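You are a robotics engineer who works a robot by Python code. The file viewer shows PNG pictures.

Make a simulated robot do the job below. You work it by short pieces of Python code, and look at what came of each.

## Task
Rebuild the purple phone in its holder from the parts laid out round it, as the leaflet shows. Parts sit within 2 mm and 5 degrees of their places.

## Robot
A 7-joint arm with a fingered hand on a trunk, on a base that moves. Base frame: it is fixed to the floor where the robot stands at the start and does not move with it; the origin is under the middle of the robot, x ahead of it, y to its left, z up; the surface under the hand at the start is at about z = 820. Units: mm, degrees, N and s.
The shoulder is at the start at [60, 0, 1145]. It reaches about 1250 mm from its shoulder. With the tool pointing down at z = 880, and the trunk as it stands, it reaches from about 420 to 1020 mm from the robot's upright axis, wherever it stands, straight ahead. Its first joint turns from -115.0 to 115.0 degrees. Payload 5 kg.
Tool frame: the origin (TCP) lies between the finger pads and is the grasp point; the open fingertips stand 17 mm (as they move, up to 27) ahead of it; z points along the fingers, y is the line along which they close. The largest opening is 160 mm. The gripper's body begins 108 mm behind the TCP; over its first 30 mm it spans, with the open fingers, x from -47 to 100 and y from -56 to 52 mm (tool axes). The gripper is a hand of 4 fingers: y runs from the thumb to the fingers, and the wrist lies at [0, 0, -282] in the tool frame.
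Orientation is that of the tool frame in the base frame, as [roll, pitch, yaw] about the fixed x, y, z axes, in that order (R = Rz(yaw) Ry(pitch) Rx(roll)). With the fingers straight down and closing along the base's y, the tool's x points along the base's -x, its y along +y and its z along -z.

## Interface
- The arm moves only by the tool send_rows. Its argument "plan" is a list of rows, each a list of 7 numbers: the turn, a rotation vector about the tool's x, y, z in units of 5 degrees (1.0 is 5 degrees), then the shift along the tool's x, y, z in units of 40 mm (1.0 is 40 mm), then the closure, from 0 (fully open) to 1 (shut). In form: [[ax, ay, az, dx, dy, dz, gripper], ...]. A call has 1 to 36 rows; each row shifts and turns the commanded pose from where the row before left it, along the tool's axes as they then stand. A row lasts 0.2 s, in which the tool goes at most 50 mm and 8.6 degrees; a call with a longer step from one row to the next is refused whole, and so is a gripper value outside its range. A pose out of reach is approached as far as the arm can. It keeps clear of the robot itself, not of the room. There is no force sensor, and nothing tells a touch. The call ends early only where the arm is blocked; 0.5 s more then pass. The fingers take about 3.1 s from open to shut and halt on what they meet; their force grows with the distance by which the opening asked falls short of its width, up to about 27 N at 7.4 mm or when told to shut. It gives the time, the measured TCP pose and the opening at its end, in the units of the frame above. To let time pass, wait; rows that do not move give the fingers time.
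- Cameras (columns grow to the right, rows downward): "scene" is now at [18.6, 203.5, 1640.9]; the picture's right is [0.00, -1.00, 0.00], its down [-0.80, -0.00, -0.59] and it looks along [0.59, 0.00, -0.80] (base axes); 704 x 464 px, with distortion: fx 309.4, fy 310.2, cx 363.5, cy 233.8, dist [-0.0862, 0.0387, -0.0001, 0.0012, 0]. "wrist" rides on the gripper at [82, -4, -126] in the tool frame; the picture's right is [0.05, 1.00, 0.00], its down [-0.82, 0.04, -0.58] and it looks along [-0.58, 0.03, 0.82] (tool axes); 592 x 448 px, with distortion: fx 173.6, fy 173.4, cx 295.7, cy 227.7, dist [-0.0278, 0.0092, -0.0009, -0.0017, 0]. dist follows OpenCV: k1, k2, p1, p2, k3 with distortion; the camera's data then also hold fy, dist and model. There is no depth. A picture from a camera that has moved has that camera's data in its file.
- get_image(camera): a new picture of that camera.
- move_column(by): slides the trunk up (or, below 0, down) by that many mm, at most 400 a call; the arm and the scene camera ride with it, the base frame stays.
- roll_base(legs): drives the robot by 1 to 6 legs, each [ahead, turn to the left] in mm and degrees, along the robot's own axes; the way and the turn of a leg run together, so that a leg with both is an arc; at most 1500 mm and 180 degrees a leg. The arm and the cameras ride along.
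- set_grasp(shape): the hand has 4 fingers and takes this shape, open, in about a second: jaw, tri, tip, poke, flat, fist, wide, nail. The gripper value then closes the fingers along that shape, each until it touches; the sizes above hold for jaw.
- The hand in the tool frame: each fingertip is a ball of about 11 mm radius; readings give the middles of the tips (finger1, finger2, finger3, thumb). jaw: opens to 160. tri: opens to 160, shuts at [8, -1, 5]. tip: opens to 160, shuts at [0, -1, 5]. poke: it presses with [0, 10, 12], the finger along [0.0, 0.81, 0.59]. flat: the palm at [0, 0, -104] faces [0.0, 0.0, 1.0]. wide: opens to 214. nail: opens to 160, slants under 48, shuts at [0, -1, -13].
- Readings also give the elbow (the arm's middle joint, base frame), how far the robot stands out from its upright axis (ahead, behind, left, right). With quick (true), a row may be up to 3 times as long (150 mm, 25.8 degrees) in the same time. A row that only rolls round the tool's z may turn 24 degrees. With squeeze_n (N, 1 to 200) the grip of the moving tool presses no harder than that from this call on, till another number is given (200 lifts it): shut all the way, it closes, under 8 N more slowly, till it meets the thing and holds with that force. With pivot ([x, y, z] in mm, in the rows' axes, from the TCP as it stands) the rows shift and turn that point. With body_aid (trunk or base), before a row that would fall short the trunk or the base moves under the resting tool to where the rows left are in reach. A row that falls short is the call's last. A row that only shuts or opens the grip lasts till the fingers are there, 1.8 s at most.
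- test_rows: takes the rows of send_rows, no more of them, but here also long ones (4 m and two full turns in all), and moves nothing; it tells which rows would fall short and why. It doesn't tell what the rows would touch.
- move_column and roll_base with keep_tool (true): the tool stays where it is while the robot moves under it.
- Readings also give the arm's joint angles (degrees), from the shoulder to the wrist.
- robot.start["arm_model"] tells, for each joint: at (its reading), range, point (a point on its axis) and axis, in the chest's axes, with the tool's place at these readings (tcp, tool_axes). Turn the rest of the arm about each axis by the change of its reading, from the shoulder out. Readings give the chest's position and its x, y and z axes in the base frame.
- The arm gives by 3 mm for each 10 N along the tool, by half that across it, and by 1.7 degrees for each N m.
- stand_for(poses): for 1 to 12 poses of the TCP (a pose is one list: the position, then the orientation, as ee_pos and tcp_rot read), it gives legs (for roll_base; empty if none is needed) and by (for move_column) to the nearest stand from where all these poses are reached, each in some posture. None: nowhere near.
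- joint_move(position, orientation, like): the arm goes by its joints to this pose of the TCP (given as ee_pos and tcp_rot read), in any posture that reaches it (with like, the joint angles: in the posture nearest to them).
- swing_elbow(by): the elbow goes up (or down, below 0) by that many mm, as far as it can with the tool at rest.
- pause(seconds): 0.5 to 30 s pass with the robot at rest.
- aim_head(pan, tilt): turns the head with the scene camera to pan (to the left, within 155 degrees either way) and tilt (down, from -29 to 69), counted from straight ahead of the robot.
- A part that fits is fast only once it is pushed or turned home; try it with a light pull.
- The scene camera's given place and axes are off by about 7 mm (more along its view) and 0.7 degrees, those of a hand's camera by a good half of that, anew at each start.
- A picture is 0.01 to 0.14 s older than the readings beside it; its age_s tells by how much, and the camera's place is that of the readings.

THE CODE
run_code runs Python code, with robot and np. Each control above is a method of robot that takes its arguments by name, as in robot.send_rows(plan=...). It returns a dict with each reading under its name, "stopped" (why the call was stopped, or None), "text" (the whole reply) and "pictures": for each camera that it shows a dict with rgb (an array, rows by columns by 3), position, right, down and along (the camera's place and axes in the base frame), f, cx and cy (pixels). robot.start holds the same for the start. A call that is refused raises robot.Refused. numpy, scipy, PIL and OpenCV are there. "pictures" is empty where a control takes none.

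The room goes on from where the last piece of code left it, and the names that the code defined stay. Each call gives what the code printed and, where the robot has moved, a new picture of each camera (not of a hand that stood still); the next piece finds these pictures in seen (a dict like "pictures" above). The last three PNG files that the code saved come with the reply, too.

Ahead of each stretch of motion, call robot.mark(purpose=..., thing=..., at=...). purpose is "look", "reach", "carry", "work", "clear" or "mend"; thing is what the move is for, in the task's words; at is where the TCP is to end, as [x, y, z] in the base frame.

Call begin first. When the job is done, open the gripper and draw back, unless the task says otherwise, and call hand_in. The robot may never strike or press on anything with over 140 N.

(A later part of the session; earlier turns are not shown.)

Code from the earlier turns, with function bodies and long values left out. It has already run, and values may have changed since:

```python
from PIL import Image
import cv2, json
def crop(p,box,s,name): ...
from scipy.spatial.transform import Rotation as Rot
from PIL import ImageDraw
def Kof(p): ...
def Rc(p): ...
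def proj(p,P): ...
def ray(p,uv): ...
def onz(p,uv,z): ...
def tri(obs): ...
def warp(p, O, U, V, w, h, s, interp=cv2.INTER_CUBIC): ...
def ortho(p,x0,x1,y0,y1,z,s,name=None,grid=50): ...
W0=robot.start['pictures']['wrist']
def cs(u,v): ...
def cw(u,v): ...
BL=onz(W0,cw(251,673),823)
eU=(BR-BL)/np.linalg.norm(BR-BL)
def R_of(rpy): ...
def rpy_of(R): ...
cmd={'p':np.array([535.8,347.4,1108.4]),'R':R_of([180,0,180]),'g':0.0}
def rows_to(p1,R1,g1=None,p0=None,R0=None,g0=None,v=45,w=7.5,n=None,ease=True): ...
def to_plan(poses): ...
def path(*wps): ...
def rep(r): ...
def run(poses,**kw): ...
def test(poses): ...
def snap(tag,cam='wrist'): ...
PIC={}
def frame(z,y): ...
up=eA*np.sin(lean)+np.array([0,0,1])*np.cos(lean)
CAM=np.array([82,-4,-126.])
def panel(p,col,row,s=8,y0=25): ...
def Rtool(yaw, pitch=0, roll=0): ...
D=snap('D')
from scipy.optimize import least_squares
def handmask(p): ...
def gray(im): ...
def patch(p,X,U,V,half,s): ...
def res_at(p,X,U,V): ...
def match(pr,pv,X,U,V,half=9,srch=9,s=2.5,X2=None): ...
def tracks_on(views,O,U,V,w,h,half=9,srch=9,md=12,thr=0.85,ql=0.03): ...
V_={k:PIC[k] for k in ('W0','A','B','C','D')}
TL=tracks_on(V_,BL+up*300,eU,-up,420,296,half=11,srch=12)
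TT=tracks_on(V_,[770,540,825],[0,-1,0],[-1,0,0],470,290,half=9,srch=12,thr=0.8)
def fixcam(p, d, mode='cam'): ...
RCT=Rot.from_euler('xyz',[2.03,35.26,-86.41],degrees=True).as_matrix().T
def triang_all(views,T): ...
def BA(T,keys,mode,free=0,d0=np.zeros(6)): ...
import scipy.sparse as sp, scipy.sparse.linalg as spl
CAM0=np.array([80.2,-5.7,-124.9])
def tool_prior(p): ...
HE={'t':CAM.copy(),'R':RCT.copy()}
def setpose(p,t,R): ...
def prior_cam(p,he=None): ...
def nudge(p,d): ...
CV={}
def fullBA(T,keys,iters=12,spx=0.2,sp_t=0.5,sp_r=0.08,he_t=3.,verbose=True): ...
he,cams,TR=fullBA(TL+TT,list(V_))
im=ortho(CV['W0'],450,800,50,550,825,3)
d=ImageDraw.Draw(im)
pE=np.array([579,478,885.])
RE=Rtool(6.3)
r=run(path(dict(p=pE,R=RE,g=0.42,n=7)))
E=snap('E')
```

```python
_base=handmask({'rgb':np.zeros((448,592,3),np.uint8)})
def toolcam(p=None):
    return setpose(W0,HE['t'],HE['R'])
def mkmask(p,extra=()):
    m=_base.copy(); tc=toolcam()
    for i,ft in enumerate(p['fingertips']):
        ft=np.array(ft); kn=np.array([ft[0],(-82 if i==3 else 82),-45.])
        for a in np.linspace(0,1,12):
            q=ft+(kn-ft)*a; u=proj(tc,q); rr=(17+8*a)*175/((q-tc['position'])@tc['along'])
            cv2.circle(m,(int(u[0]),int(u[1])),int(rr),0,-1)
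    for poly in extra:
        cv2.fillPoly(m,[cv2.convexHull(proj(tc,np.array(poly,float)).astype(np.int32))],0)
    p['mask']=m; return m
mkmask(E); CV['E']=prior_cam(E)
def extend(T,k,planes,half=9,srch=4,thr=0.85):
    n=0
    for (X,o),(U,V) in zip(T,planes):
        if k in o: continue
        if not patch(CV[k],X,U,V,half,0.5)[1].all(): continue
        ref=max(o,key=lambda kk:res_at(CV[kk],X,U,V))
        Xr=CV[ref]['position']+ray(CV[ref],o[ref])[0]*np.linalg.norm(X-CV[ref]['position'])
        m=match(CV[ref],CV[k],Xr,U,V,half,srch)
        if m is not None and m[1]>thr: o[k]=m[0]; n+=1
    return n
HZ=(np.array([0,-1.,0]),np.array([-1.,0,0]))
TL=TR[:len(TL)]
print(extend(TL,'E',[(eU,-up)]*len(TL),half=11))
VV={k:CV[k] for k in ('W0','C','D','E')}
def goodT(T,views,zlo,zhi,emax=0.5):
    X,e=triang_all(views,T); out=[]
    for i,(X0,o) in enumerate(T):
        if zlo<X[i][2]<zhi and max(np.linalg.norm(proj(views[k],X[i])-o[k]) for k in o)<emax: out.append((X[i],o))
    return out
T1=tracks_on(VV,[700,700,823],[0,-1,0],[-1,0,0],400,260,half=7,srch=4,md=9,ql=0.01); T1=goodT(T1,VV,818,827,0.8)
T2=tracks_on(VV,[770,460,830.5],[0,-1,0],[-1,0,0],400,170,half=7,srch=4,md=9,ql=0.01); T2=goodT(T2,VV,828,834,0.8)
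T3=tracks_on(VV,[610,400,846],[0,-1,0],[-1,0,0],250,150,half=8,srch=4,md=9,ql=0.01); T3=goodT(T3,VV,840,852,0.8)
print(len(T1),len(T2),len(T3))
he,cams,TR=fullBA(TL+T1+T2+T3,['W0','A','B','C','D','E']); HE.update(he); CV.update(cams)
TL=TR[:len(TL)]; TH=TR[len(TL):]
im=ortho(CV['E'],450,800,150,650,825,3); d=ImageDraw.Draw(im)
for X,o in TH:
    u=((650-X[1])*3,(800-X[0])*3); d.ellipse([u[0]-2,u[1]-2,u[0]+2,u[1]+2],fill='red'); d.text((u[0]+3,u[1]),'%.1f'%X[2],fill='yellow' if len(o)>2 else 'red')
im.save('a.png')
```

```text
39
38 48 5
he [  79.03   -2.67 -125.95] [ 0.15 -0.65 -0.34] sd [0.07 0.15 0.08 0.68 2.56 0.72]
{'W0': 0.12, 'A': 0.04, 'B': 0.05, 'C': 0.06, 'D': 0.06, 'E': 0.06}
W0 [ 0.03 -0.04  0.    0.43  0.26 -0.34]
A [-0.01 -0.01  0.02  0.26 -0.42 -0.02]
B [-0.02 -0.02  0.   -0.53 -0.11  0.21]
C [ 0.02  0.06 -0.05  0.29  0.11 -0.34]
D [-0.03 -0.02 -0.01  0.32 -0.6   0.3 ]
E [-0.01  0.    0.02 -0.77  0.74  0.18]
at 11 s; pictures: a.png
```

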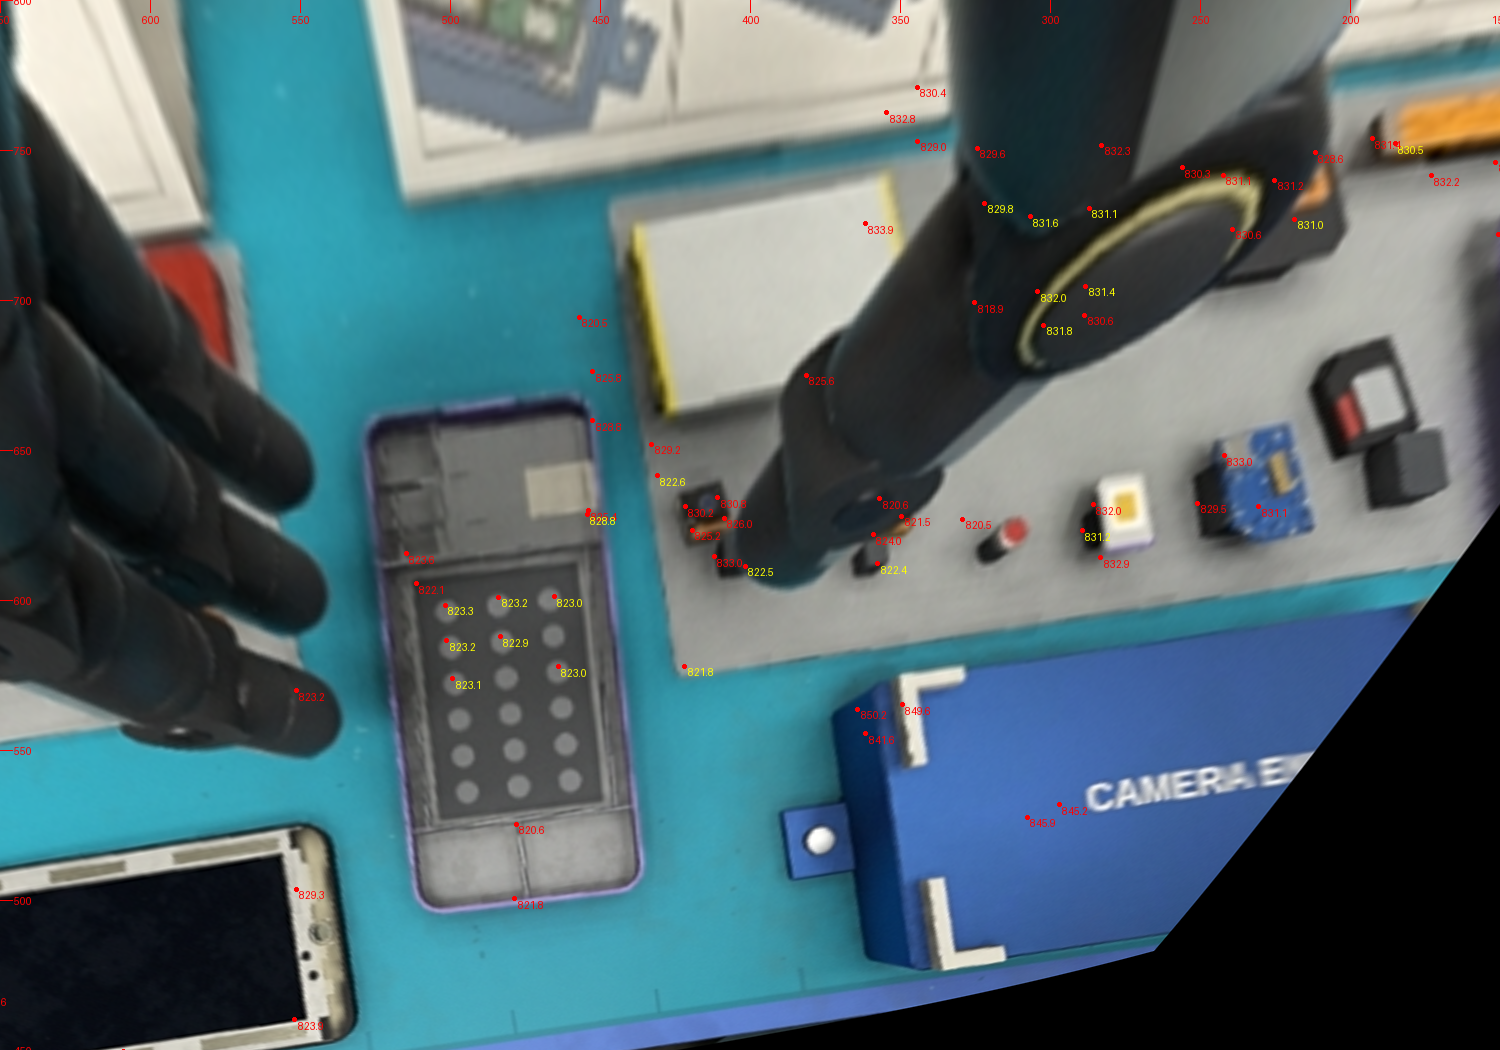

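```python
def ax(th): a=np.radians(th); return np.array([np.cos(a),np.sin(a),0]),np.array([-np.sin(a),np.cos(a),0])
def L2W(F,u,v,z): U,V=ax(F[2]); return np.array([F[0],F[1],z])+U*u+V*v
def W2L(F,X): U,V=ax(F[2]); d=np.asarray(X,float)-np.array([F[0],F[1],0]); return np.array([d@U,d@V,X[2]])
def lv(p,F,z,u0,u1,v0,v1,s,step=10,lines=(),gam=1.0,label=None,dots=True):
    if isinstance(p,str): label=label or p; p=CV[p]
    U,V=ax(F[2]); a=warp(p,L2W(F,u0,v1,z),U,-V,u1-u0,v1-v0,s)
    if gam!=1: a=(255*(a/255.)**gam).astype(np.uint8)
    im=Image.fromarray(a); d=ImageDraw.Draw(im); f=lambda u,v:((u-u0)*s-.5,(v1-v)*s-.5)
    us=np.arange(np.ceil(u0/step)*step,u1+.01,step); vs=np.arange(np.ceil(v0/step)*step,v1+.01,step)
    for u in us: x=f(u,0)[0]; d.line([(x,0),(x,7)],fill='red'); d.text((x-6,8),'%g'%u,fill='red')
    for v in vs: y=f(0,v)[1]; d.line([(0,y),(7,y)],fill='red'); d.text((9,y-5),'%g'%v,fill='red')
    if dots:
        for u in us:
            for v in vs: x,y=f(u,v); d.line([(x-1,y),(x+1,y)],fill='red'); d.line([(x,y-1),(x,y+1)],fill='red')
    for ln in lines: d.line([f(*q) for q in ln],fill=(0,255,0),width=1)
    if label: d.text((30,im.height-14),'%s z=%g'%(label,z),fill='yellow')
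    return np.array(im)
def save(a,name): Image.fromarray(a).save(name)
def rect(u0,u1,v0,v1): return [(u0,v0),(u1,v0),(u1,v1),(u0,v1),(u0,v0)]
F0=(581,481.5,6.3)
save(np.vstack([lv('E',F0,829.5,-90,90,-45,45,8),lv('D',F0,829.5,-90,90,-45,45,8)]),'a.png')
H0=(535,272,-82)
save(np.vstack([lv('E',H0,849,-100,100,-50,50,6),lv('W0',H0,849,-100,100,-50,50,6),lv('D',H0,849,-100,100,0,50,6)]),'b.png')
```

```text
at 11 s; pictures: a.png, b.png
```

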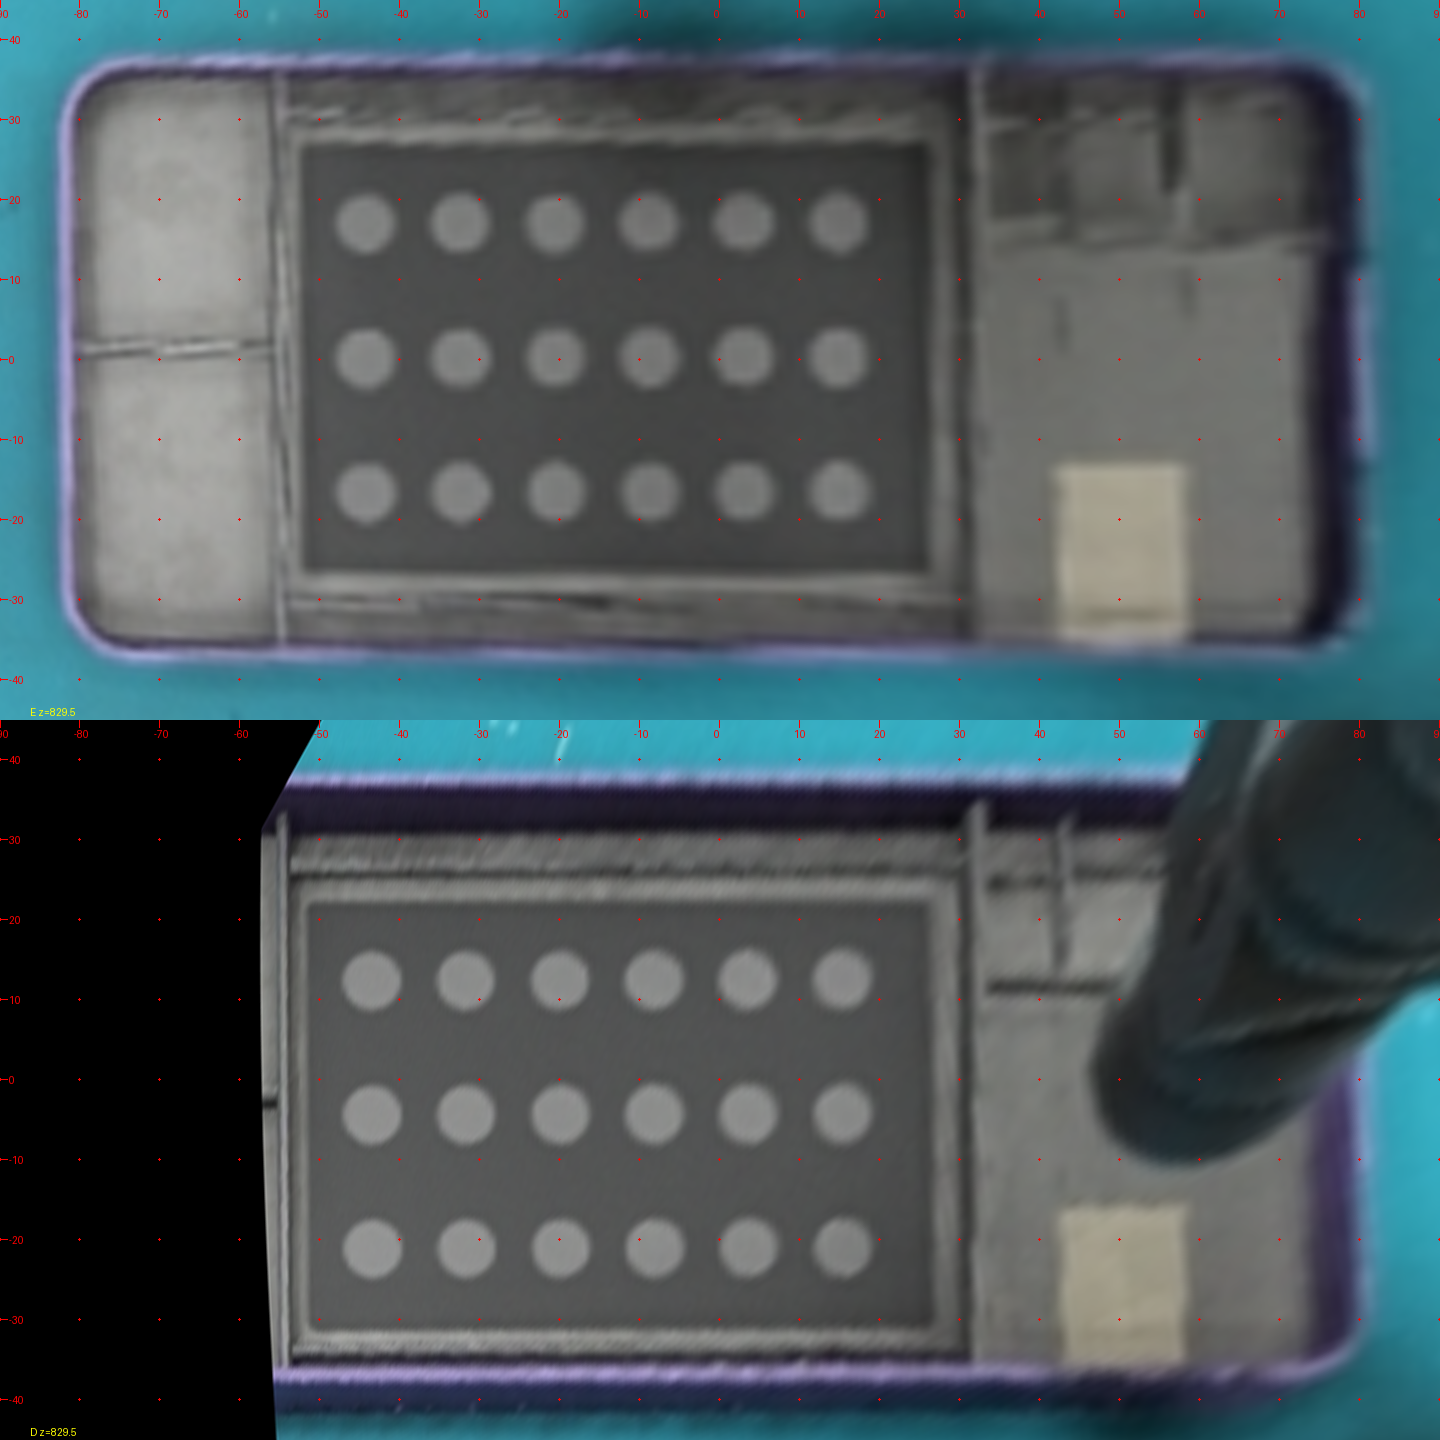

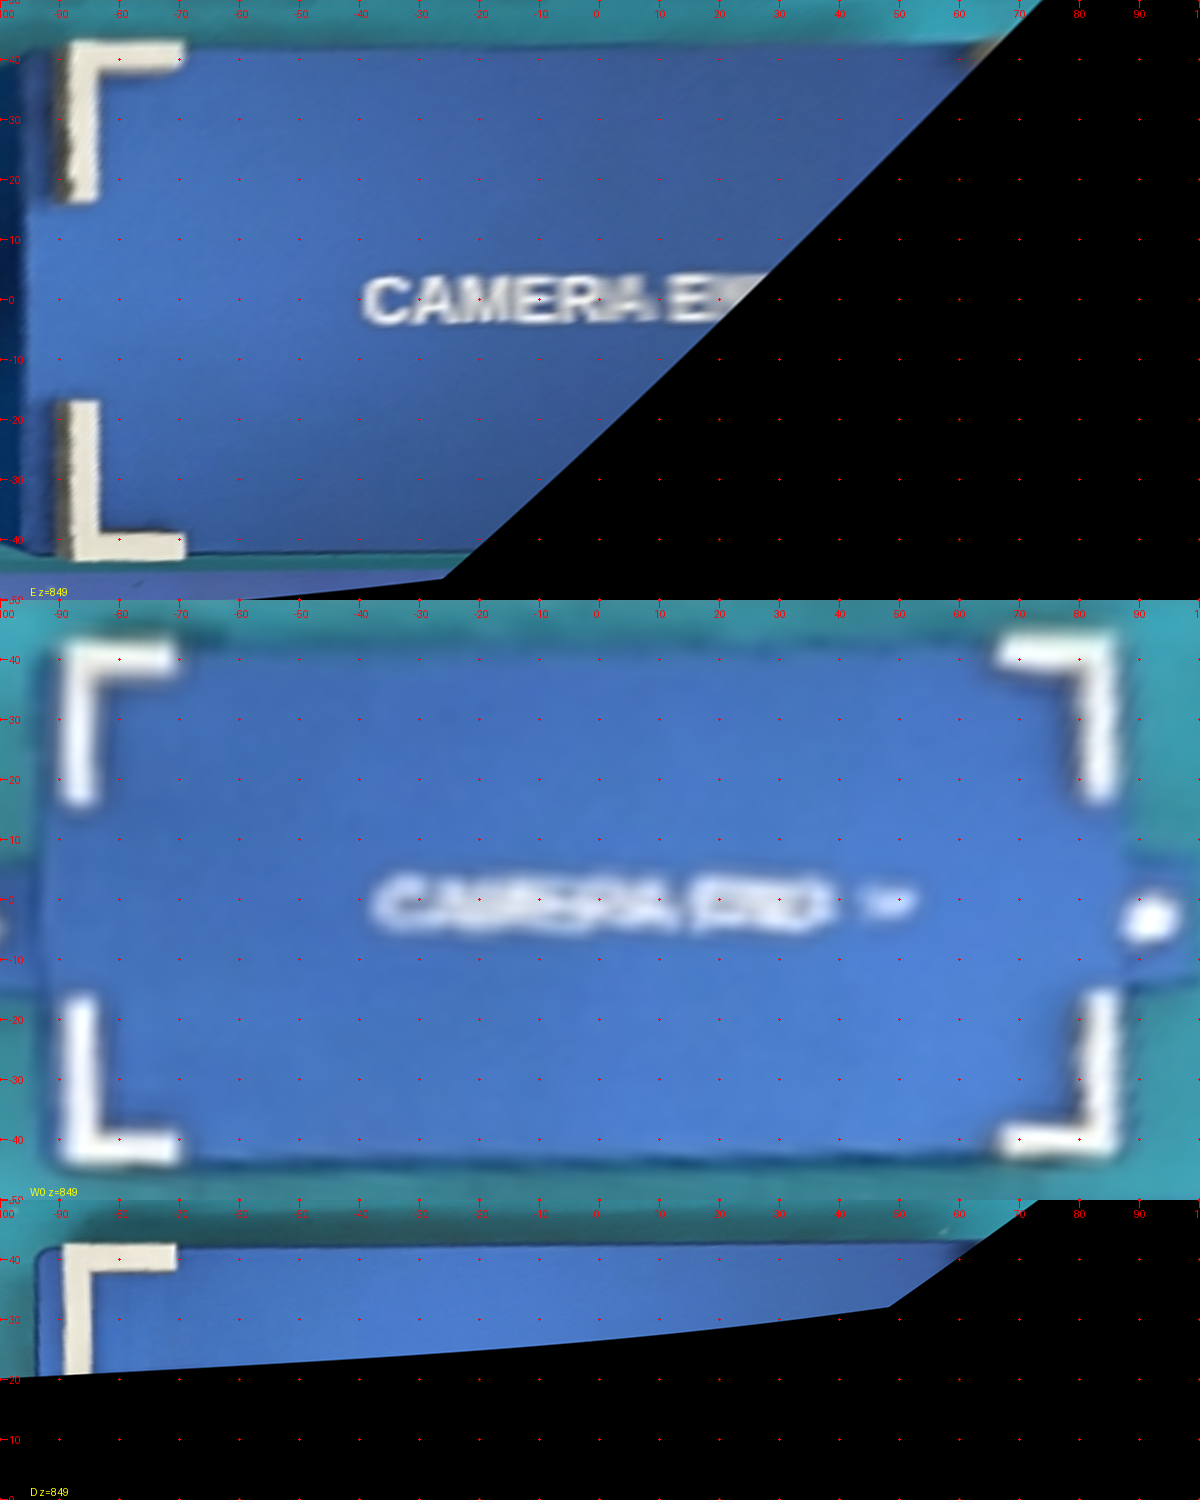

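```python
def overlay_tips(p,box,s,gam=0.55,he=None,extra=()):
    he=he or HE; tc=setpose(W0,he['t'],he['R'])
    a=(255*(p['rgb']/255.)**gam).astype(np.uint8); im=Image.fromarray(a).crop(box); im=im.resize((im.width*s,im.height*s),Image.BICUBIC); d=ImageDraw.Draw(im)
    f=lambda u:((u[0]-box[0]+.5)*s-.5,(u[1]-box[1]+.5)*s-.5)
    for ft in p['fingertips']:
        ft=np.array(ft); v=ft-tc['position']; v/=np.linalg.norm(v); e1=np.cross(v,[0,1,0]); e1/=np.linalg.norm(e1); e2=np.cross(v,e1)
        t=np.linspace(0,2*np.pi,50); d.line([f(u) for u in proj(tc,ft+11*(np.cos(t)[:,None]*e1+np.sin(t)[:,None]*e2))],fill='lime')
    for q in extra:
        x,y=f(proj(tc,np.array(q,float))); d.line([(x-4,y),(x+4,y)],fill='red'); d.line([(x,y-4),(x,y+4)],fill='red')
    return np.array(im)[::-1,::-1]
save(np.vstack([overlay_tips(E,(170,160,420,270),6),overlay_tips(D,(140,160,440,270),5)]),'a.png')
```

```text
at 11 s; pictures: a.png
```

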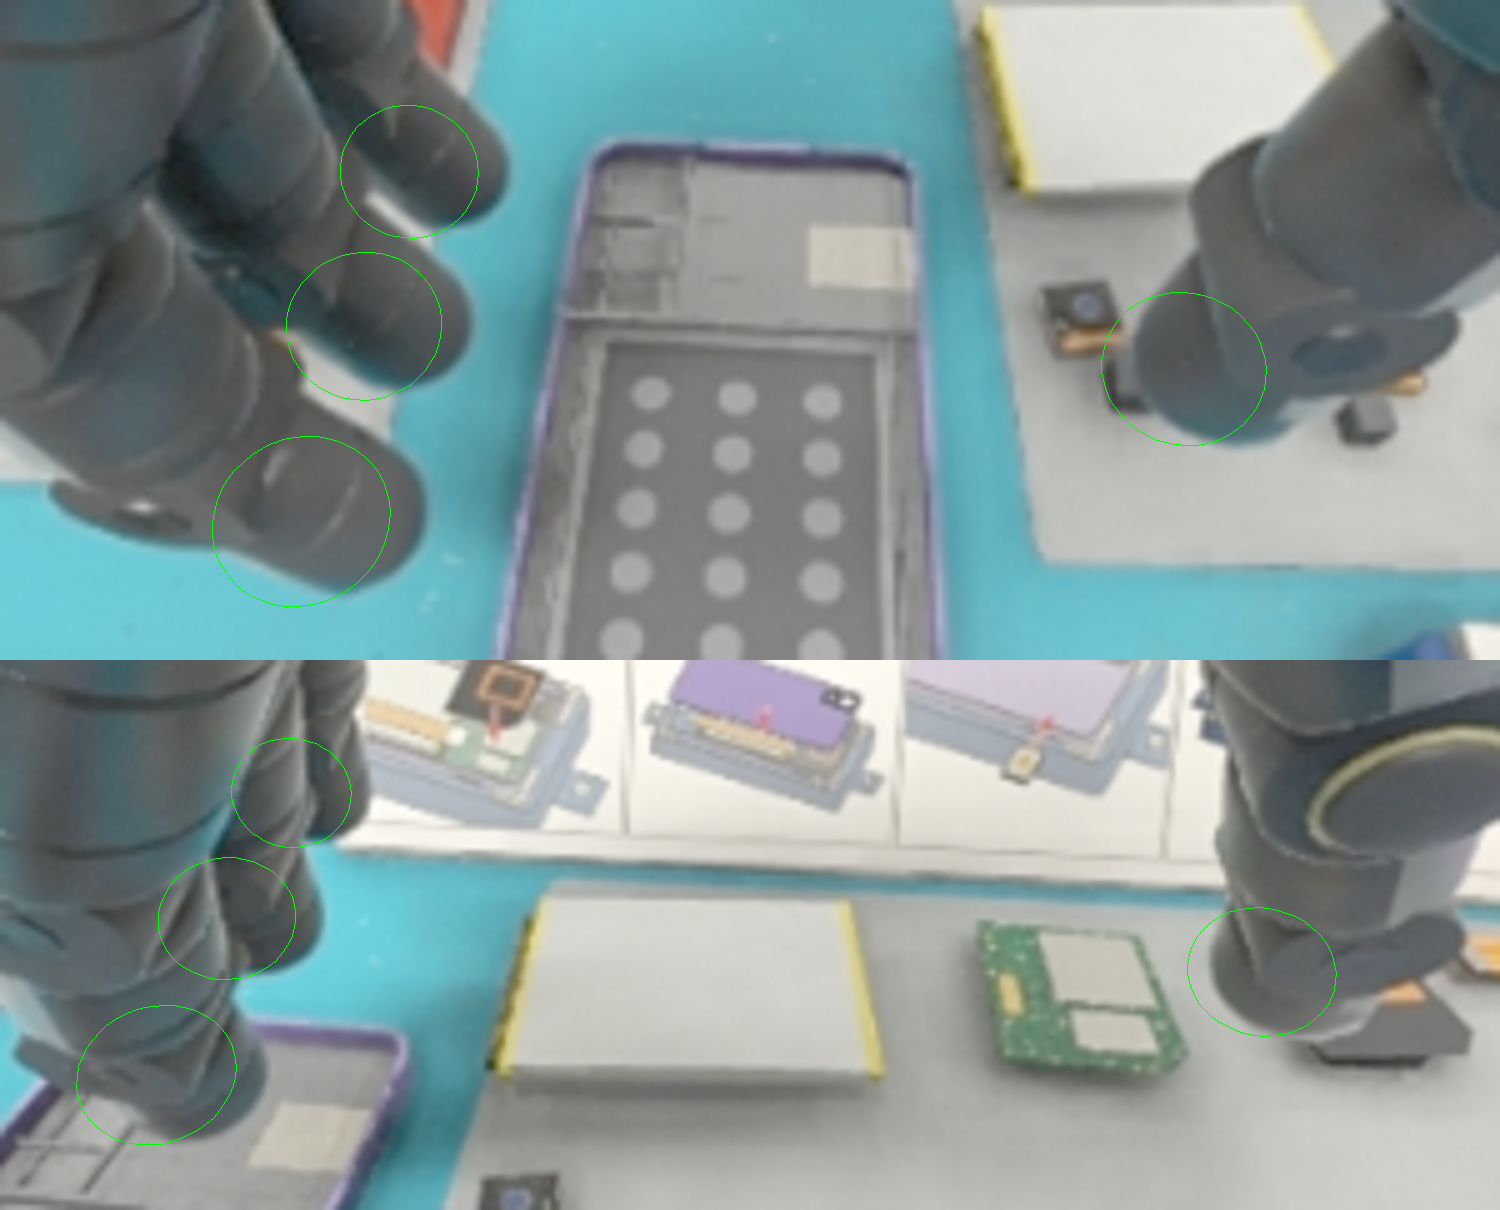

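```python
CAM=np.array([80,1.6,-126.]); HE['t']=np.array([79,1.6,-126.])
for k in CV: CV[k]=dict(CV[k],position=CV[k]['position']+np.array([-0.5,4.25,0]))
TL=[(X+np.array([-0.5,4.25,0]),o) for X,o in TL]; TH=[(X+np.array([-0.5,4.25,0]),o) for X,o in TH]
he,cams,TR=fullBA(TL+TH,['W0','A','B','C','D','E'],he_t=1.0); HE.update(he); CV.update(cams); TL=TR[:len(TL)]; TH=TR[len(TL):]
F0=(580.2,486,6.4); H0=(534.5,274.8,-81.8)
save(np.vstack([overlay_tips(E,(170,160,420,270),6)]),'a.png')
save(np.vstack([lv('E',F0,830,-90,90,-45,45,7,lines=[rect(-82,82,-38,38)]),lv('W0',H0,850.5,-90,90,-50,50,7,lines=[rect(-82.8,82.8,-38.8,38.8)])]),'b.png')
P=path(dict(p=[580,486,838.5],R=Rtool(6.4)),dict(p=[580,486,890]),dict(p=[534.5,274.8,890],R=Rtool(-81.8)),dict(p=[534.5,274.8,863]))
test(P)
```

```text
he [  79.4     1.72 -125.94] [ 0.15 -0.57 -0.34] sd [0.07 0.13 0.07 0.56 0.98 0.6 ]
{'W0': 0.12, 'A': 0.04, 'B': 0.04, 'C': 0.06, 'D': 0.06, 'E': 0.06}
W0 [ 0.03 -0.03  0.01  0.36  0.23 -0.33]
A [-0.01 -0.01  0.02  0.32 -0.41 -0.04]
B [-0.02 -0.02 -0.   -0.62 -0.11  0.25]
C [ 0.02  0.05 -0.04  0.29  0.12 -0.28]
D [-0.02 -0.02 -0.    0.39 -0.58  0.29]
E [-0.    0.    0.02 -0.74  0.75  0.11]
every row is in reach
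fingertips at the last pose, as now bent (base frame): [[587.0, 313.0, 857.0], [591.0, 283.0, 857.0], [596.0, 253.0, 857.0], [472.0, 266.0, 858.0]]
at 11 s; pictures: scene, wrist, a.png, b.png
```

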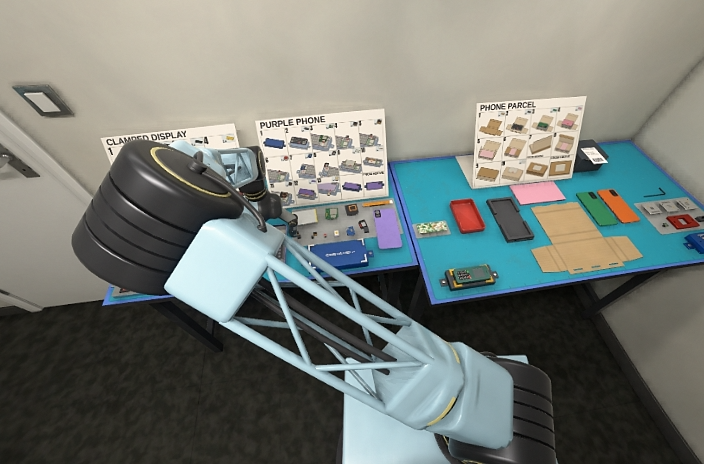

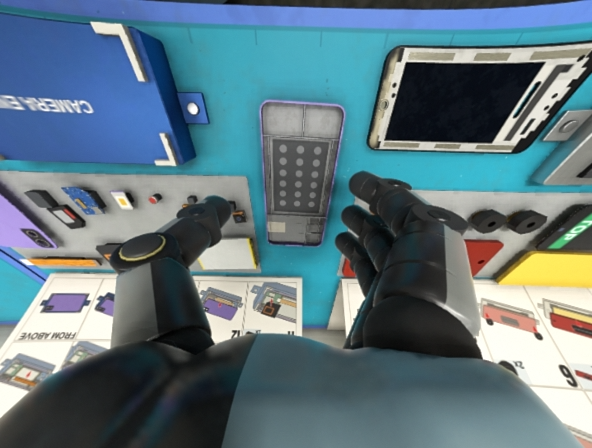

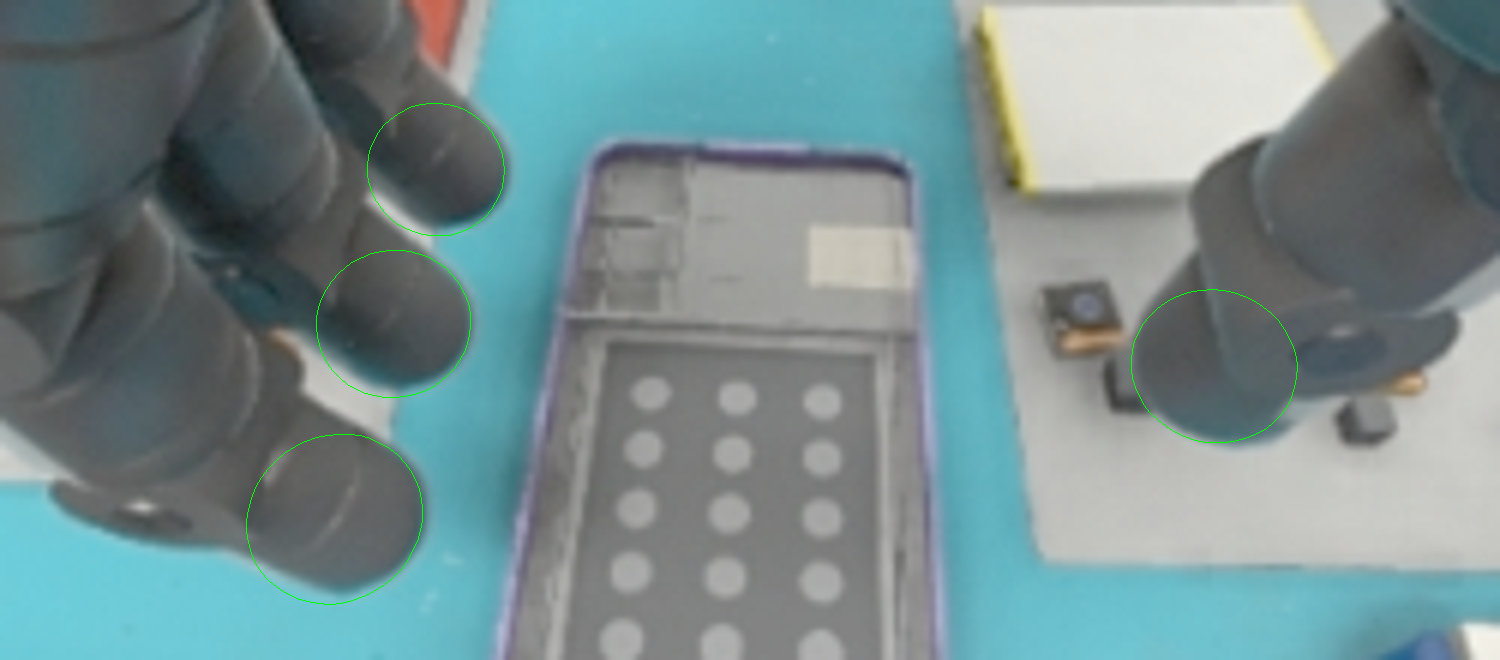

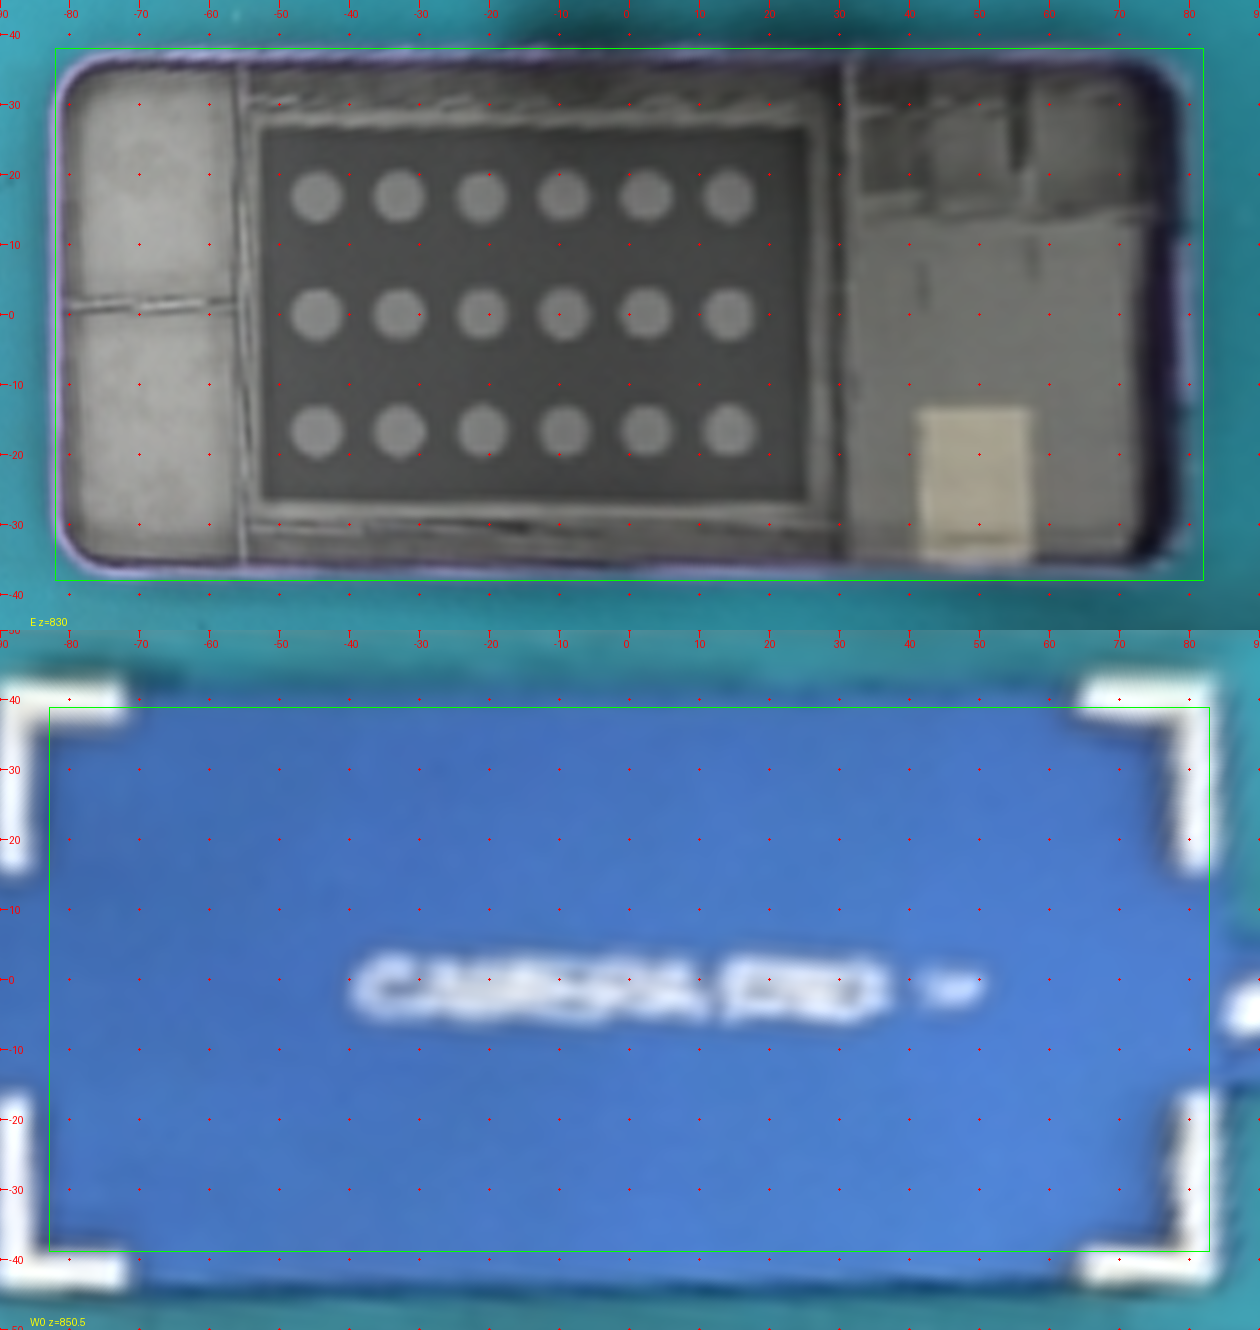

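```python
F0=(579.4,485.9,6.4); H0=(533.4,278.1,-81.8)
robot.mark(purpose='reach',thing='phone frame',at=[579,487.5,838.6])
r=run(path(dict(p=[578.8,487.3,850],R=Rtool(6.4),g=0.45,n=3),dict(p=[578.8,487.3,839.0],n=2)))
F1=snap('F1'); mkmask(F1); CV['F1']=prior_cam(F1); print(tool_prior(F1)[0],r['fingertips'])
save(lv('F1',F0,829.7,-90,90,-70,70,7,lines=[rect(-81.8,81.8,-38,38)]),'a.png')
```

```text
t 12.6 pos [579.3, 486.9, 839.8] rot [-179.9, 0.0, -173.9] err [ 0.5 -0.4  0.8] [-0.1 -0.  -0.3] open 88.0 stopped None
[578.71071267 487.03341632 839.58012485] [[30.0, 53.5, 6.9], [-0.3, 53.4, 5.6], [-30.2, 53.7, 6.3], [-0.2, -57.0, 3.8]]
at 13 s; pictures: scene, wrist, a.png
```

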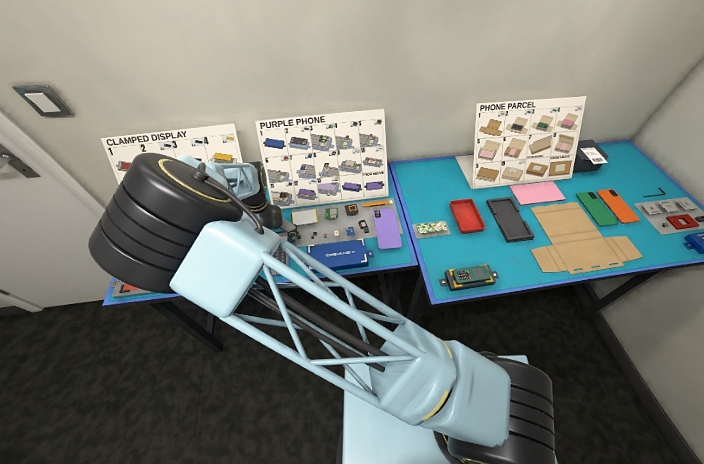

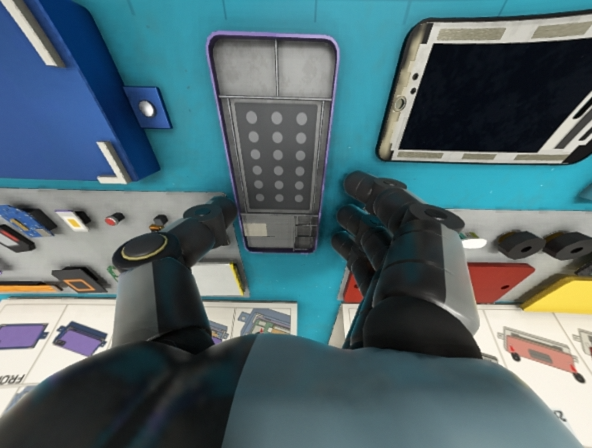

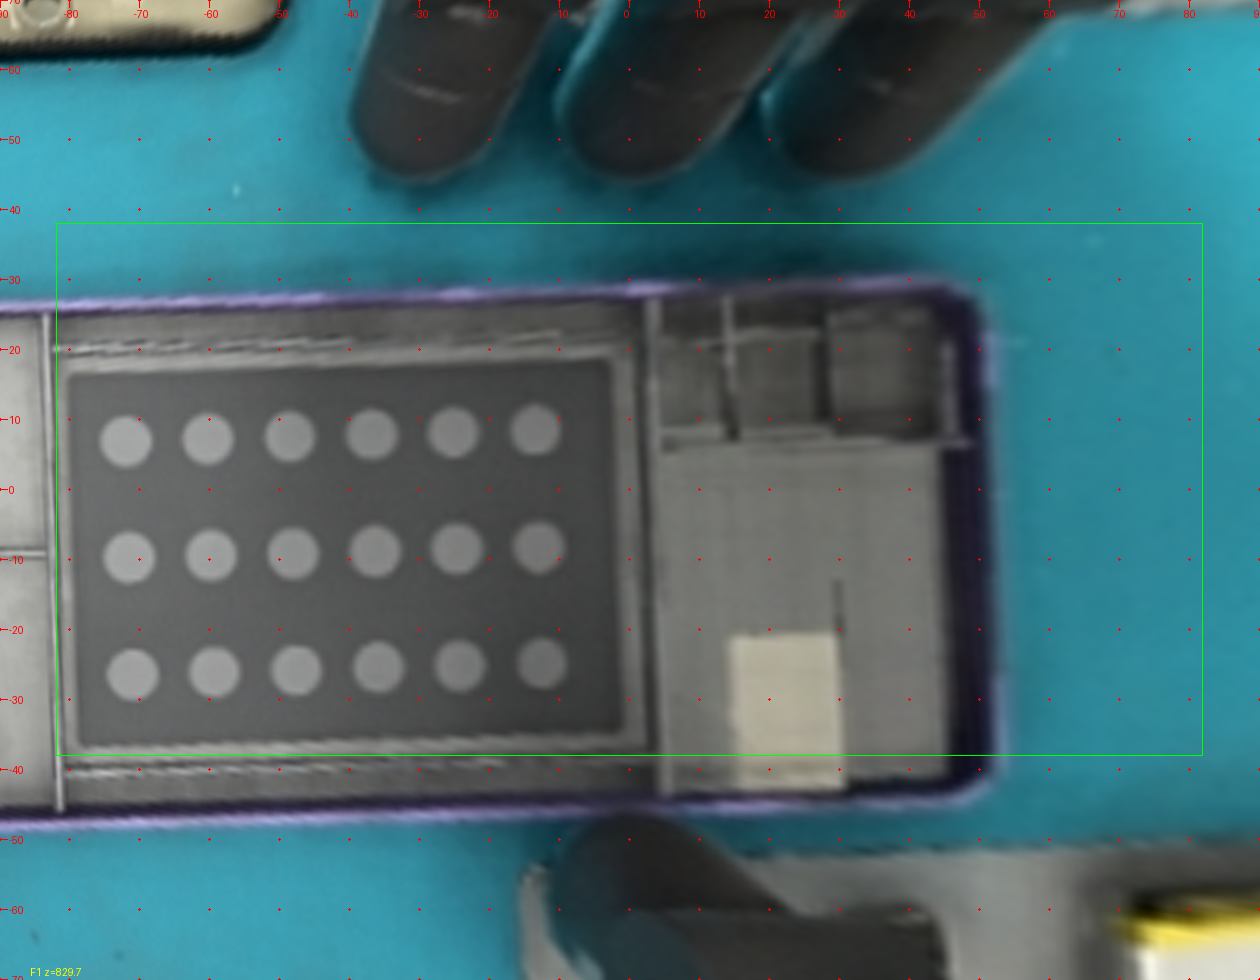

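```python
F2=snap('F2'); mkmask(F2); CV['F2']=prior_cam(F2)
a=np.array(ortho(CV['E'],440,800,200,620,826,1.9)); b=np.array(ortho(CV['F2'],440,800,200,620,826,1.9))
save(np.hstack([a,b]),'a.png')
print(r['text'])
```

```text
t: 12.6
ee_pos: [579.3, 486.9, 839.8]
tcp_rot: [-179.9, 0.0, -173.9]
opening: 88.0
shape: jaw
fingertips: [[30.0, 53.5, 6.9], [-0.3, 53.4, 5.6], [-30.2, 53.7, 6.3], [-0.2, -57.0, 3.8]]
joint angles: [-72.6, 56.1, -43.7, 95.3, -131.3, -49.5, 91.9]
elbow: [218.2, 403.4, 1398.6]
joints allow a turn about the tool's z of: [90.0, -280.0]
trunk travel left (down, up): [-500.0, 490.0]
robot x, y, heading: [-4.6, -0.4, -0.1]
stands out: [637.0, 310.0, 578.0, 350.0]
chest position: [-0.1, 0.4, 1145.8]
chest axes: [[1.0, -0.0001, 0.0001], [0.0001, 1.0, -0.0001], [-0.0001, 0.0001, 1.0]]
head pan, tilt: [0.0, 53.5]
at 13 s; pictures: a.png
```

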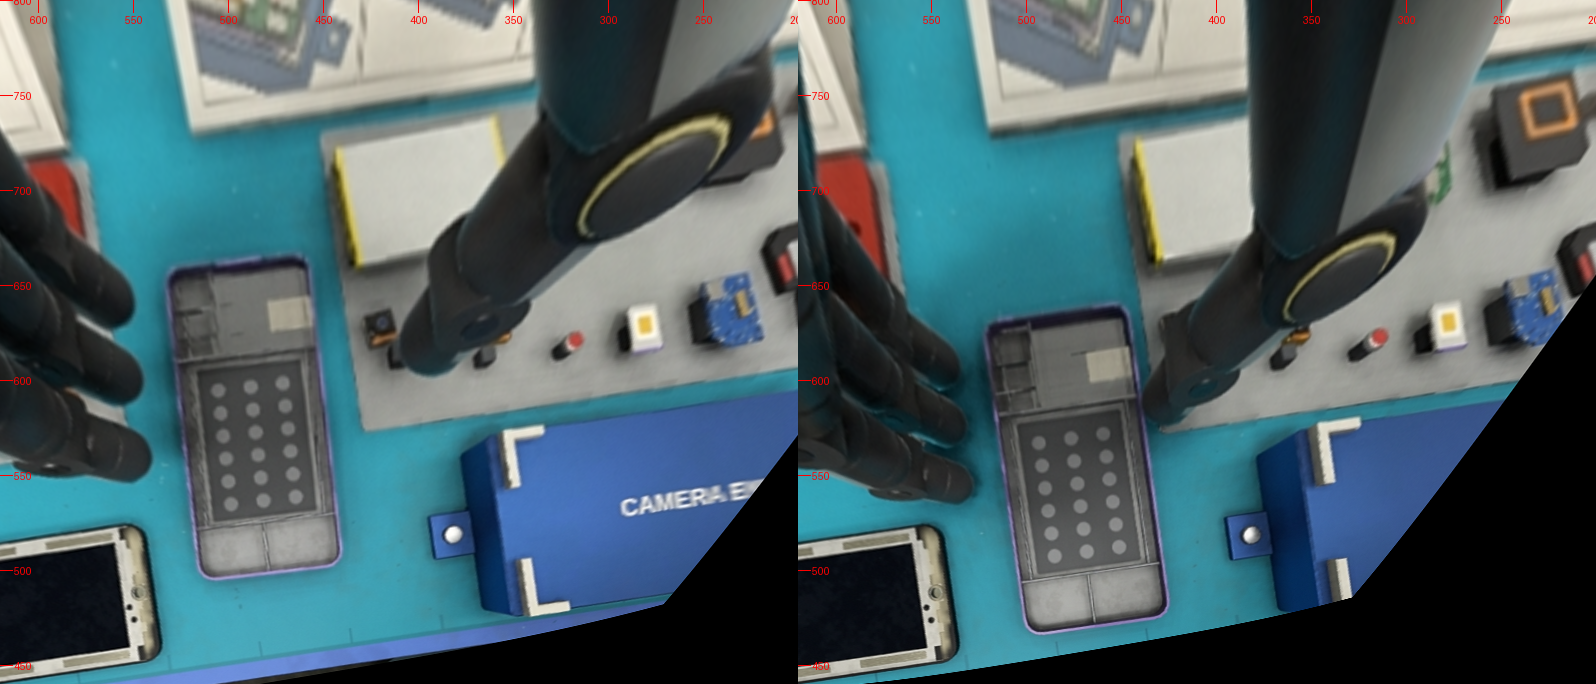

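```python
c=L2W(F0,-29.2,-9.5,0); F0=(c[0],c[1],7.9); print(F0)
tp=L2W(F0,0,1.6,838.2)
robot.mark(purpose='mend',thing='phone frame',at=[float(x) for x in tp])
mid=cmd['p']+(tp-cmd['p'])*np.array([.25,.55,0])+[0,0,1.5]
r=run(path(dict(p=mid,n=1),dict(p=tp,R=Rtool(8.0),n=2)))
F3=snap('F3'); mkmask(F3); CV['F3']=prior_cam(F3); print(tool_prior(F3)[0],r['fingertips'])
save(lv('F3',F0,829.7,-90,90,-70,70,7,lines=[rect(-81.8,81.8,-38,38)]),'a.png')
```

```text
(np.float64(551.4409316164707), np.float64(473.2043119475496), 7.9)
t 13.7 pos [551.3, 473.9, 839.6] rot [179.8, 0.2, -172.0] err [ 0.1 -0.9  1.4] [ 0.2 -0.2  0. ] open 87.5 stopped None
[550.55369624 474.19391977 839.16540774] [[30.6, 55.5, 5.6], [-0.3, 53.4, 5.6], [-30.2, 53.7, 6.3], [-0.2, -57.0, 3.8]]
at 14 s; pictures: scene, wrist, a.png
```

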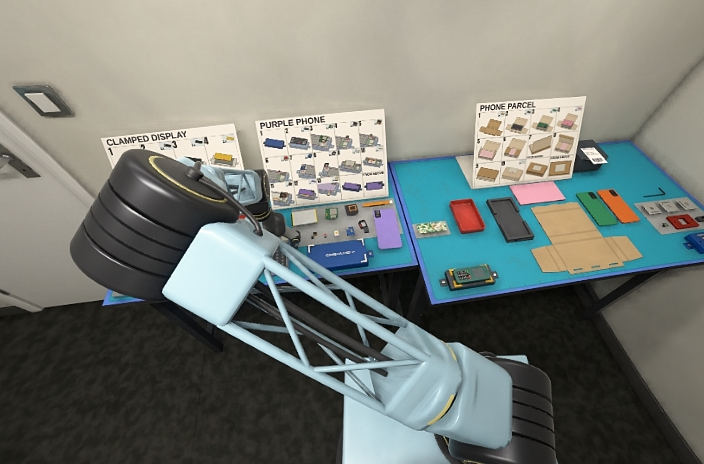

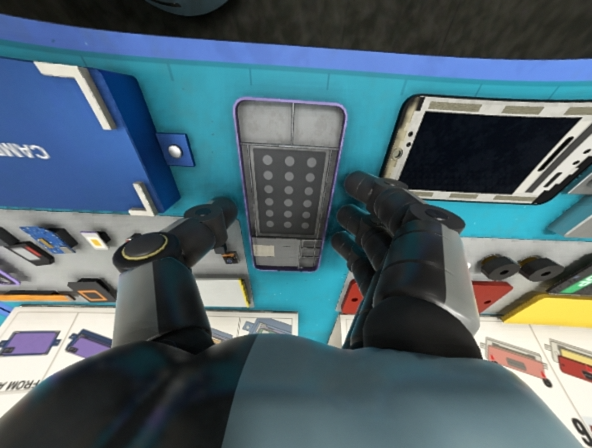

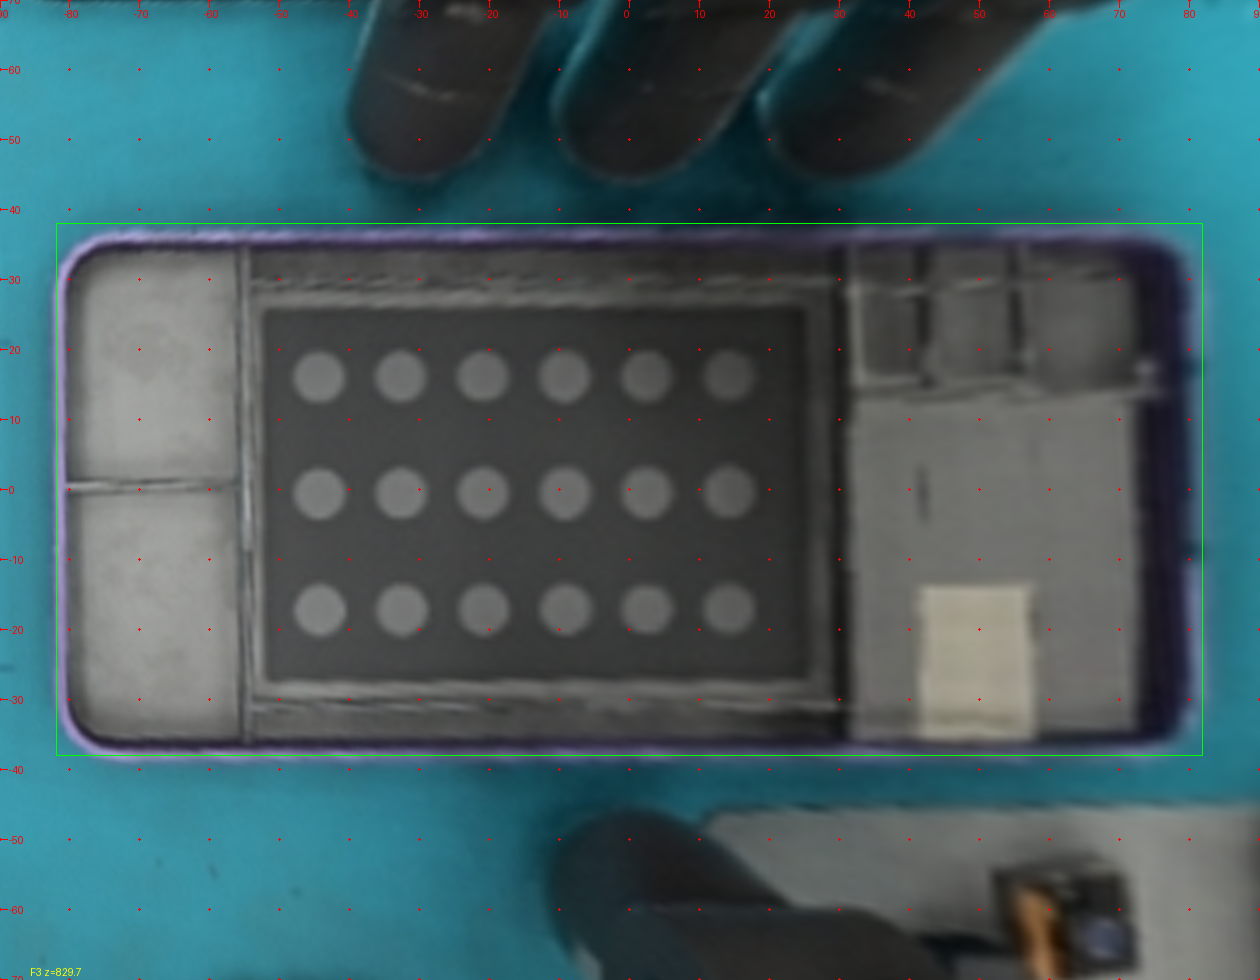

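```python
robot.mark(purpose='reach',thing='phone frame',at=[float(x) for x in cmd['p']])
r=run([(cmd['p'],cmd['R'],1.0)],squeeze_n=12); print(r['fingertips'])
if r['opening']>70 and r['opening']<80:
    robot.mark(purpose='carry',thing='phone frame',at=[533.4,278.1,864])
    r=run(path(dict(p=cmd['p']+[0,0,8],n=1),dict(p=cmd['p']+[0,-5,45],n=2))); print(r['fingertips'])
G=snap('G'); mkmask(G); CV['G']=prior_cam(G)
```

```text
t 15.0 pos [551.5, 473.7, 840.0] rot [179.9, 0.2, -172.0] err [ 0.3 -1.1  1.8] [ 0.1 -0.2  0. ] open 71.3 stopped None
[[30.1, 46.1, 5.6], [0.0, 45.4, 7.1], [-29.8, 46.2, 6.0], [-0.1, -48.6, 3.7]]
t 16.1 pos [552.4, 468.3, 882.7] rot [179.9, 0.2, -172.1] err [ 1.2 -1.5 -0.5] [ 0.1 -0.2 -0.1] open 53.3 stopped None
[[30.0, 37.2, 7.7], [0.1, 38.6, 7.6], [-30.2, 39.2, 6.1], [0.5, -39.0, 3.6]]
at 16 s; pictures: scene, wrist
```

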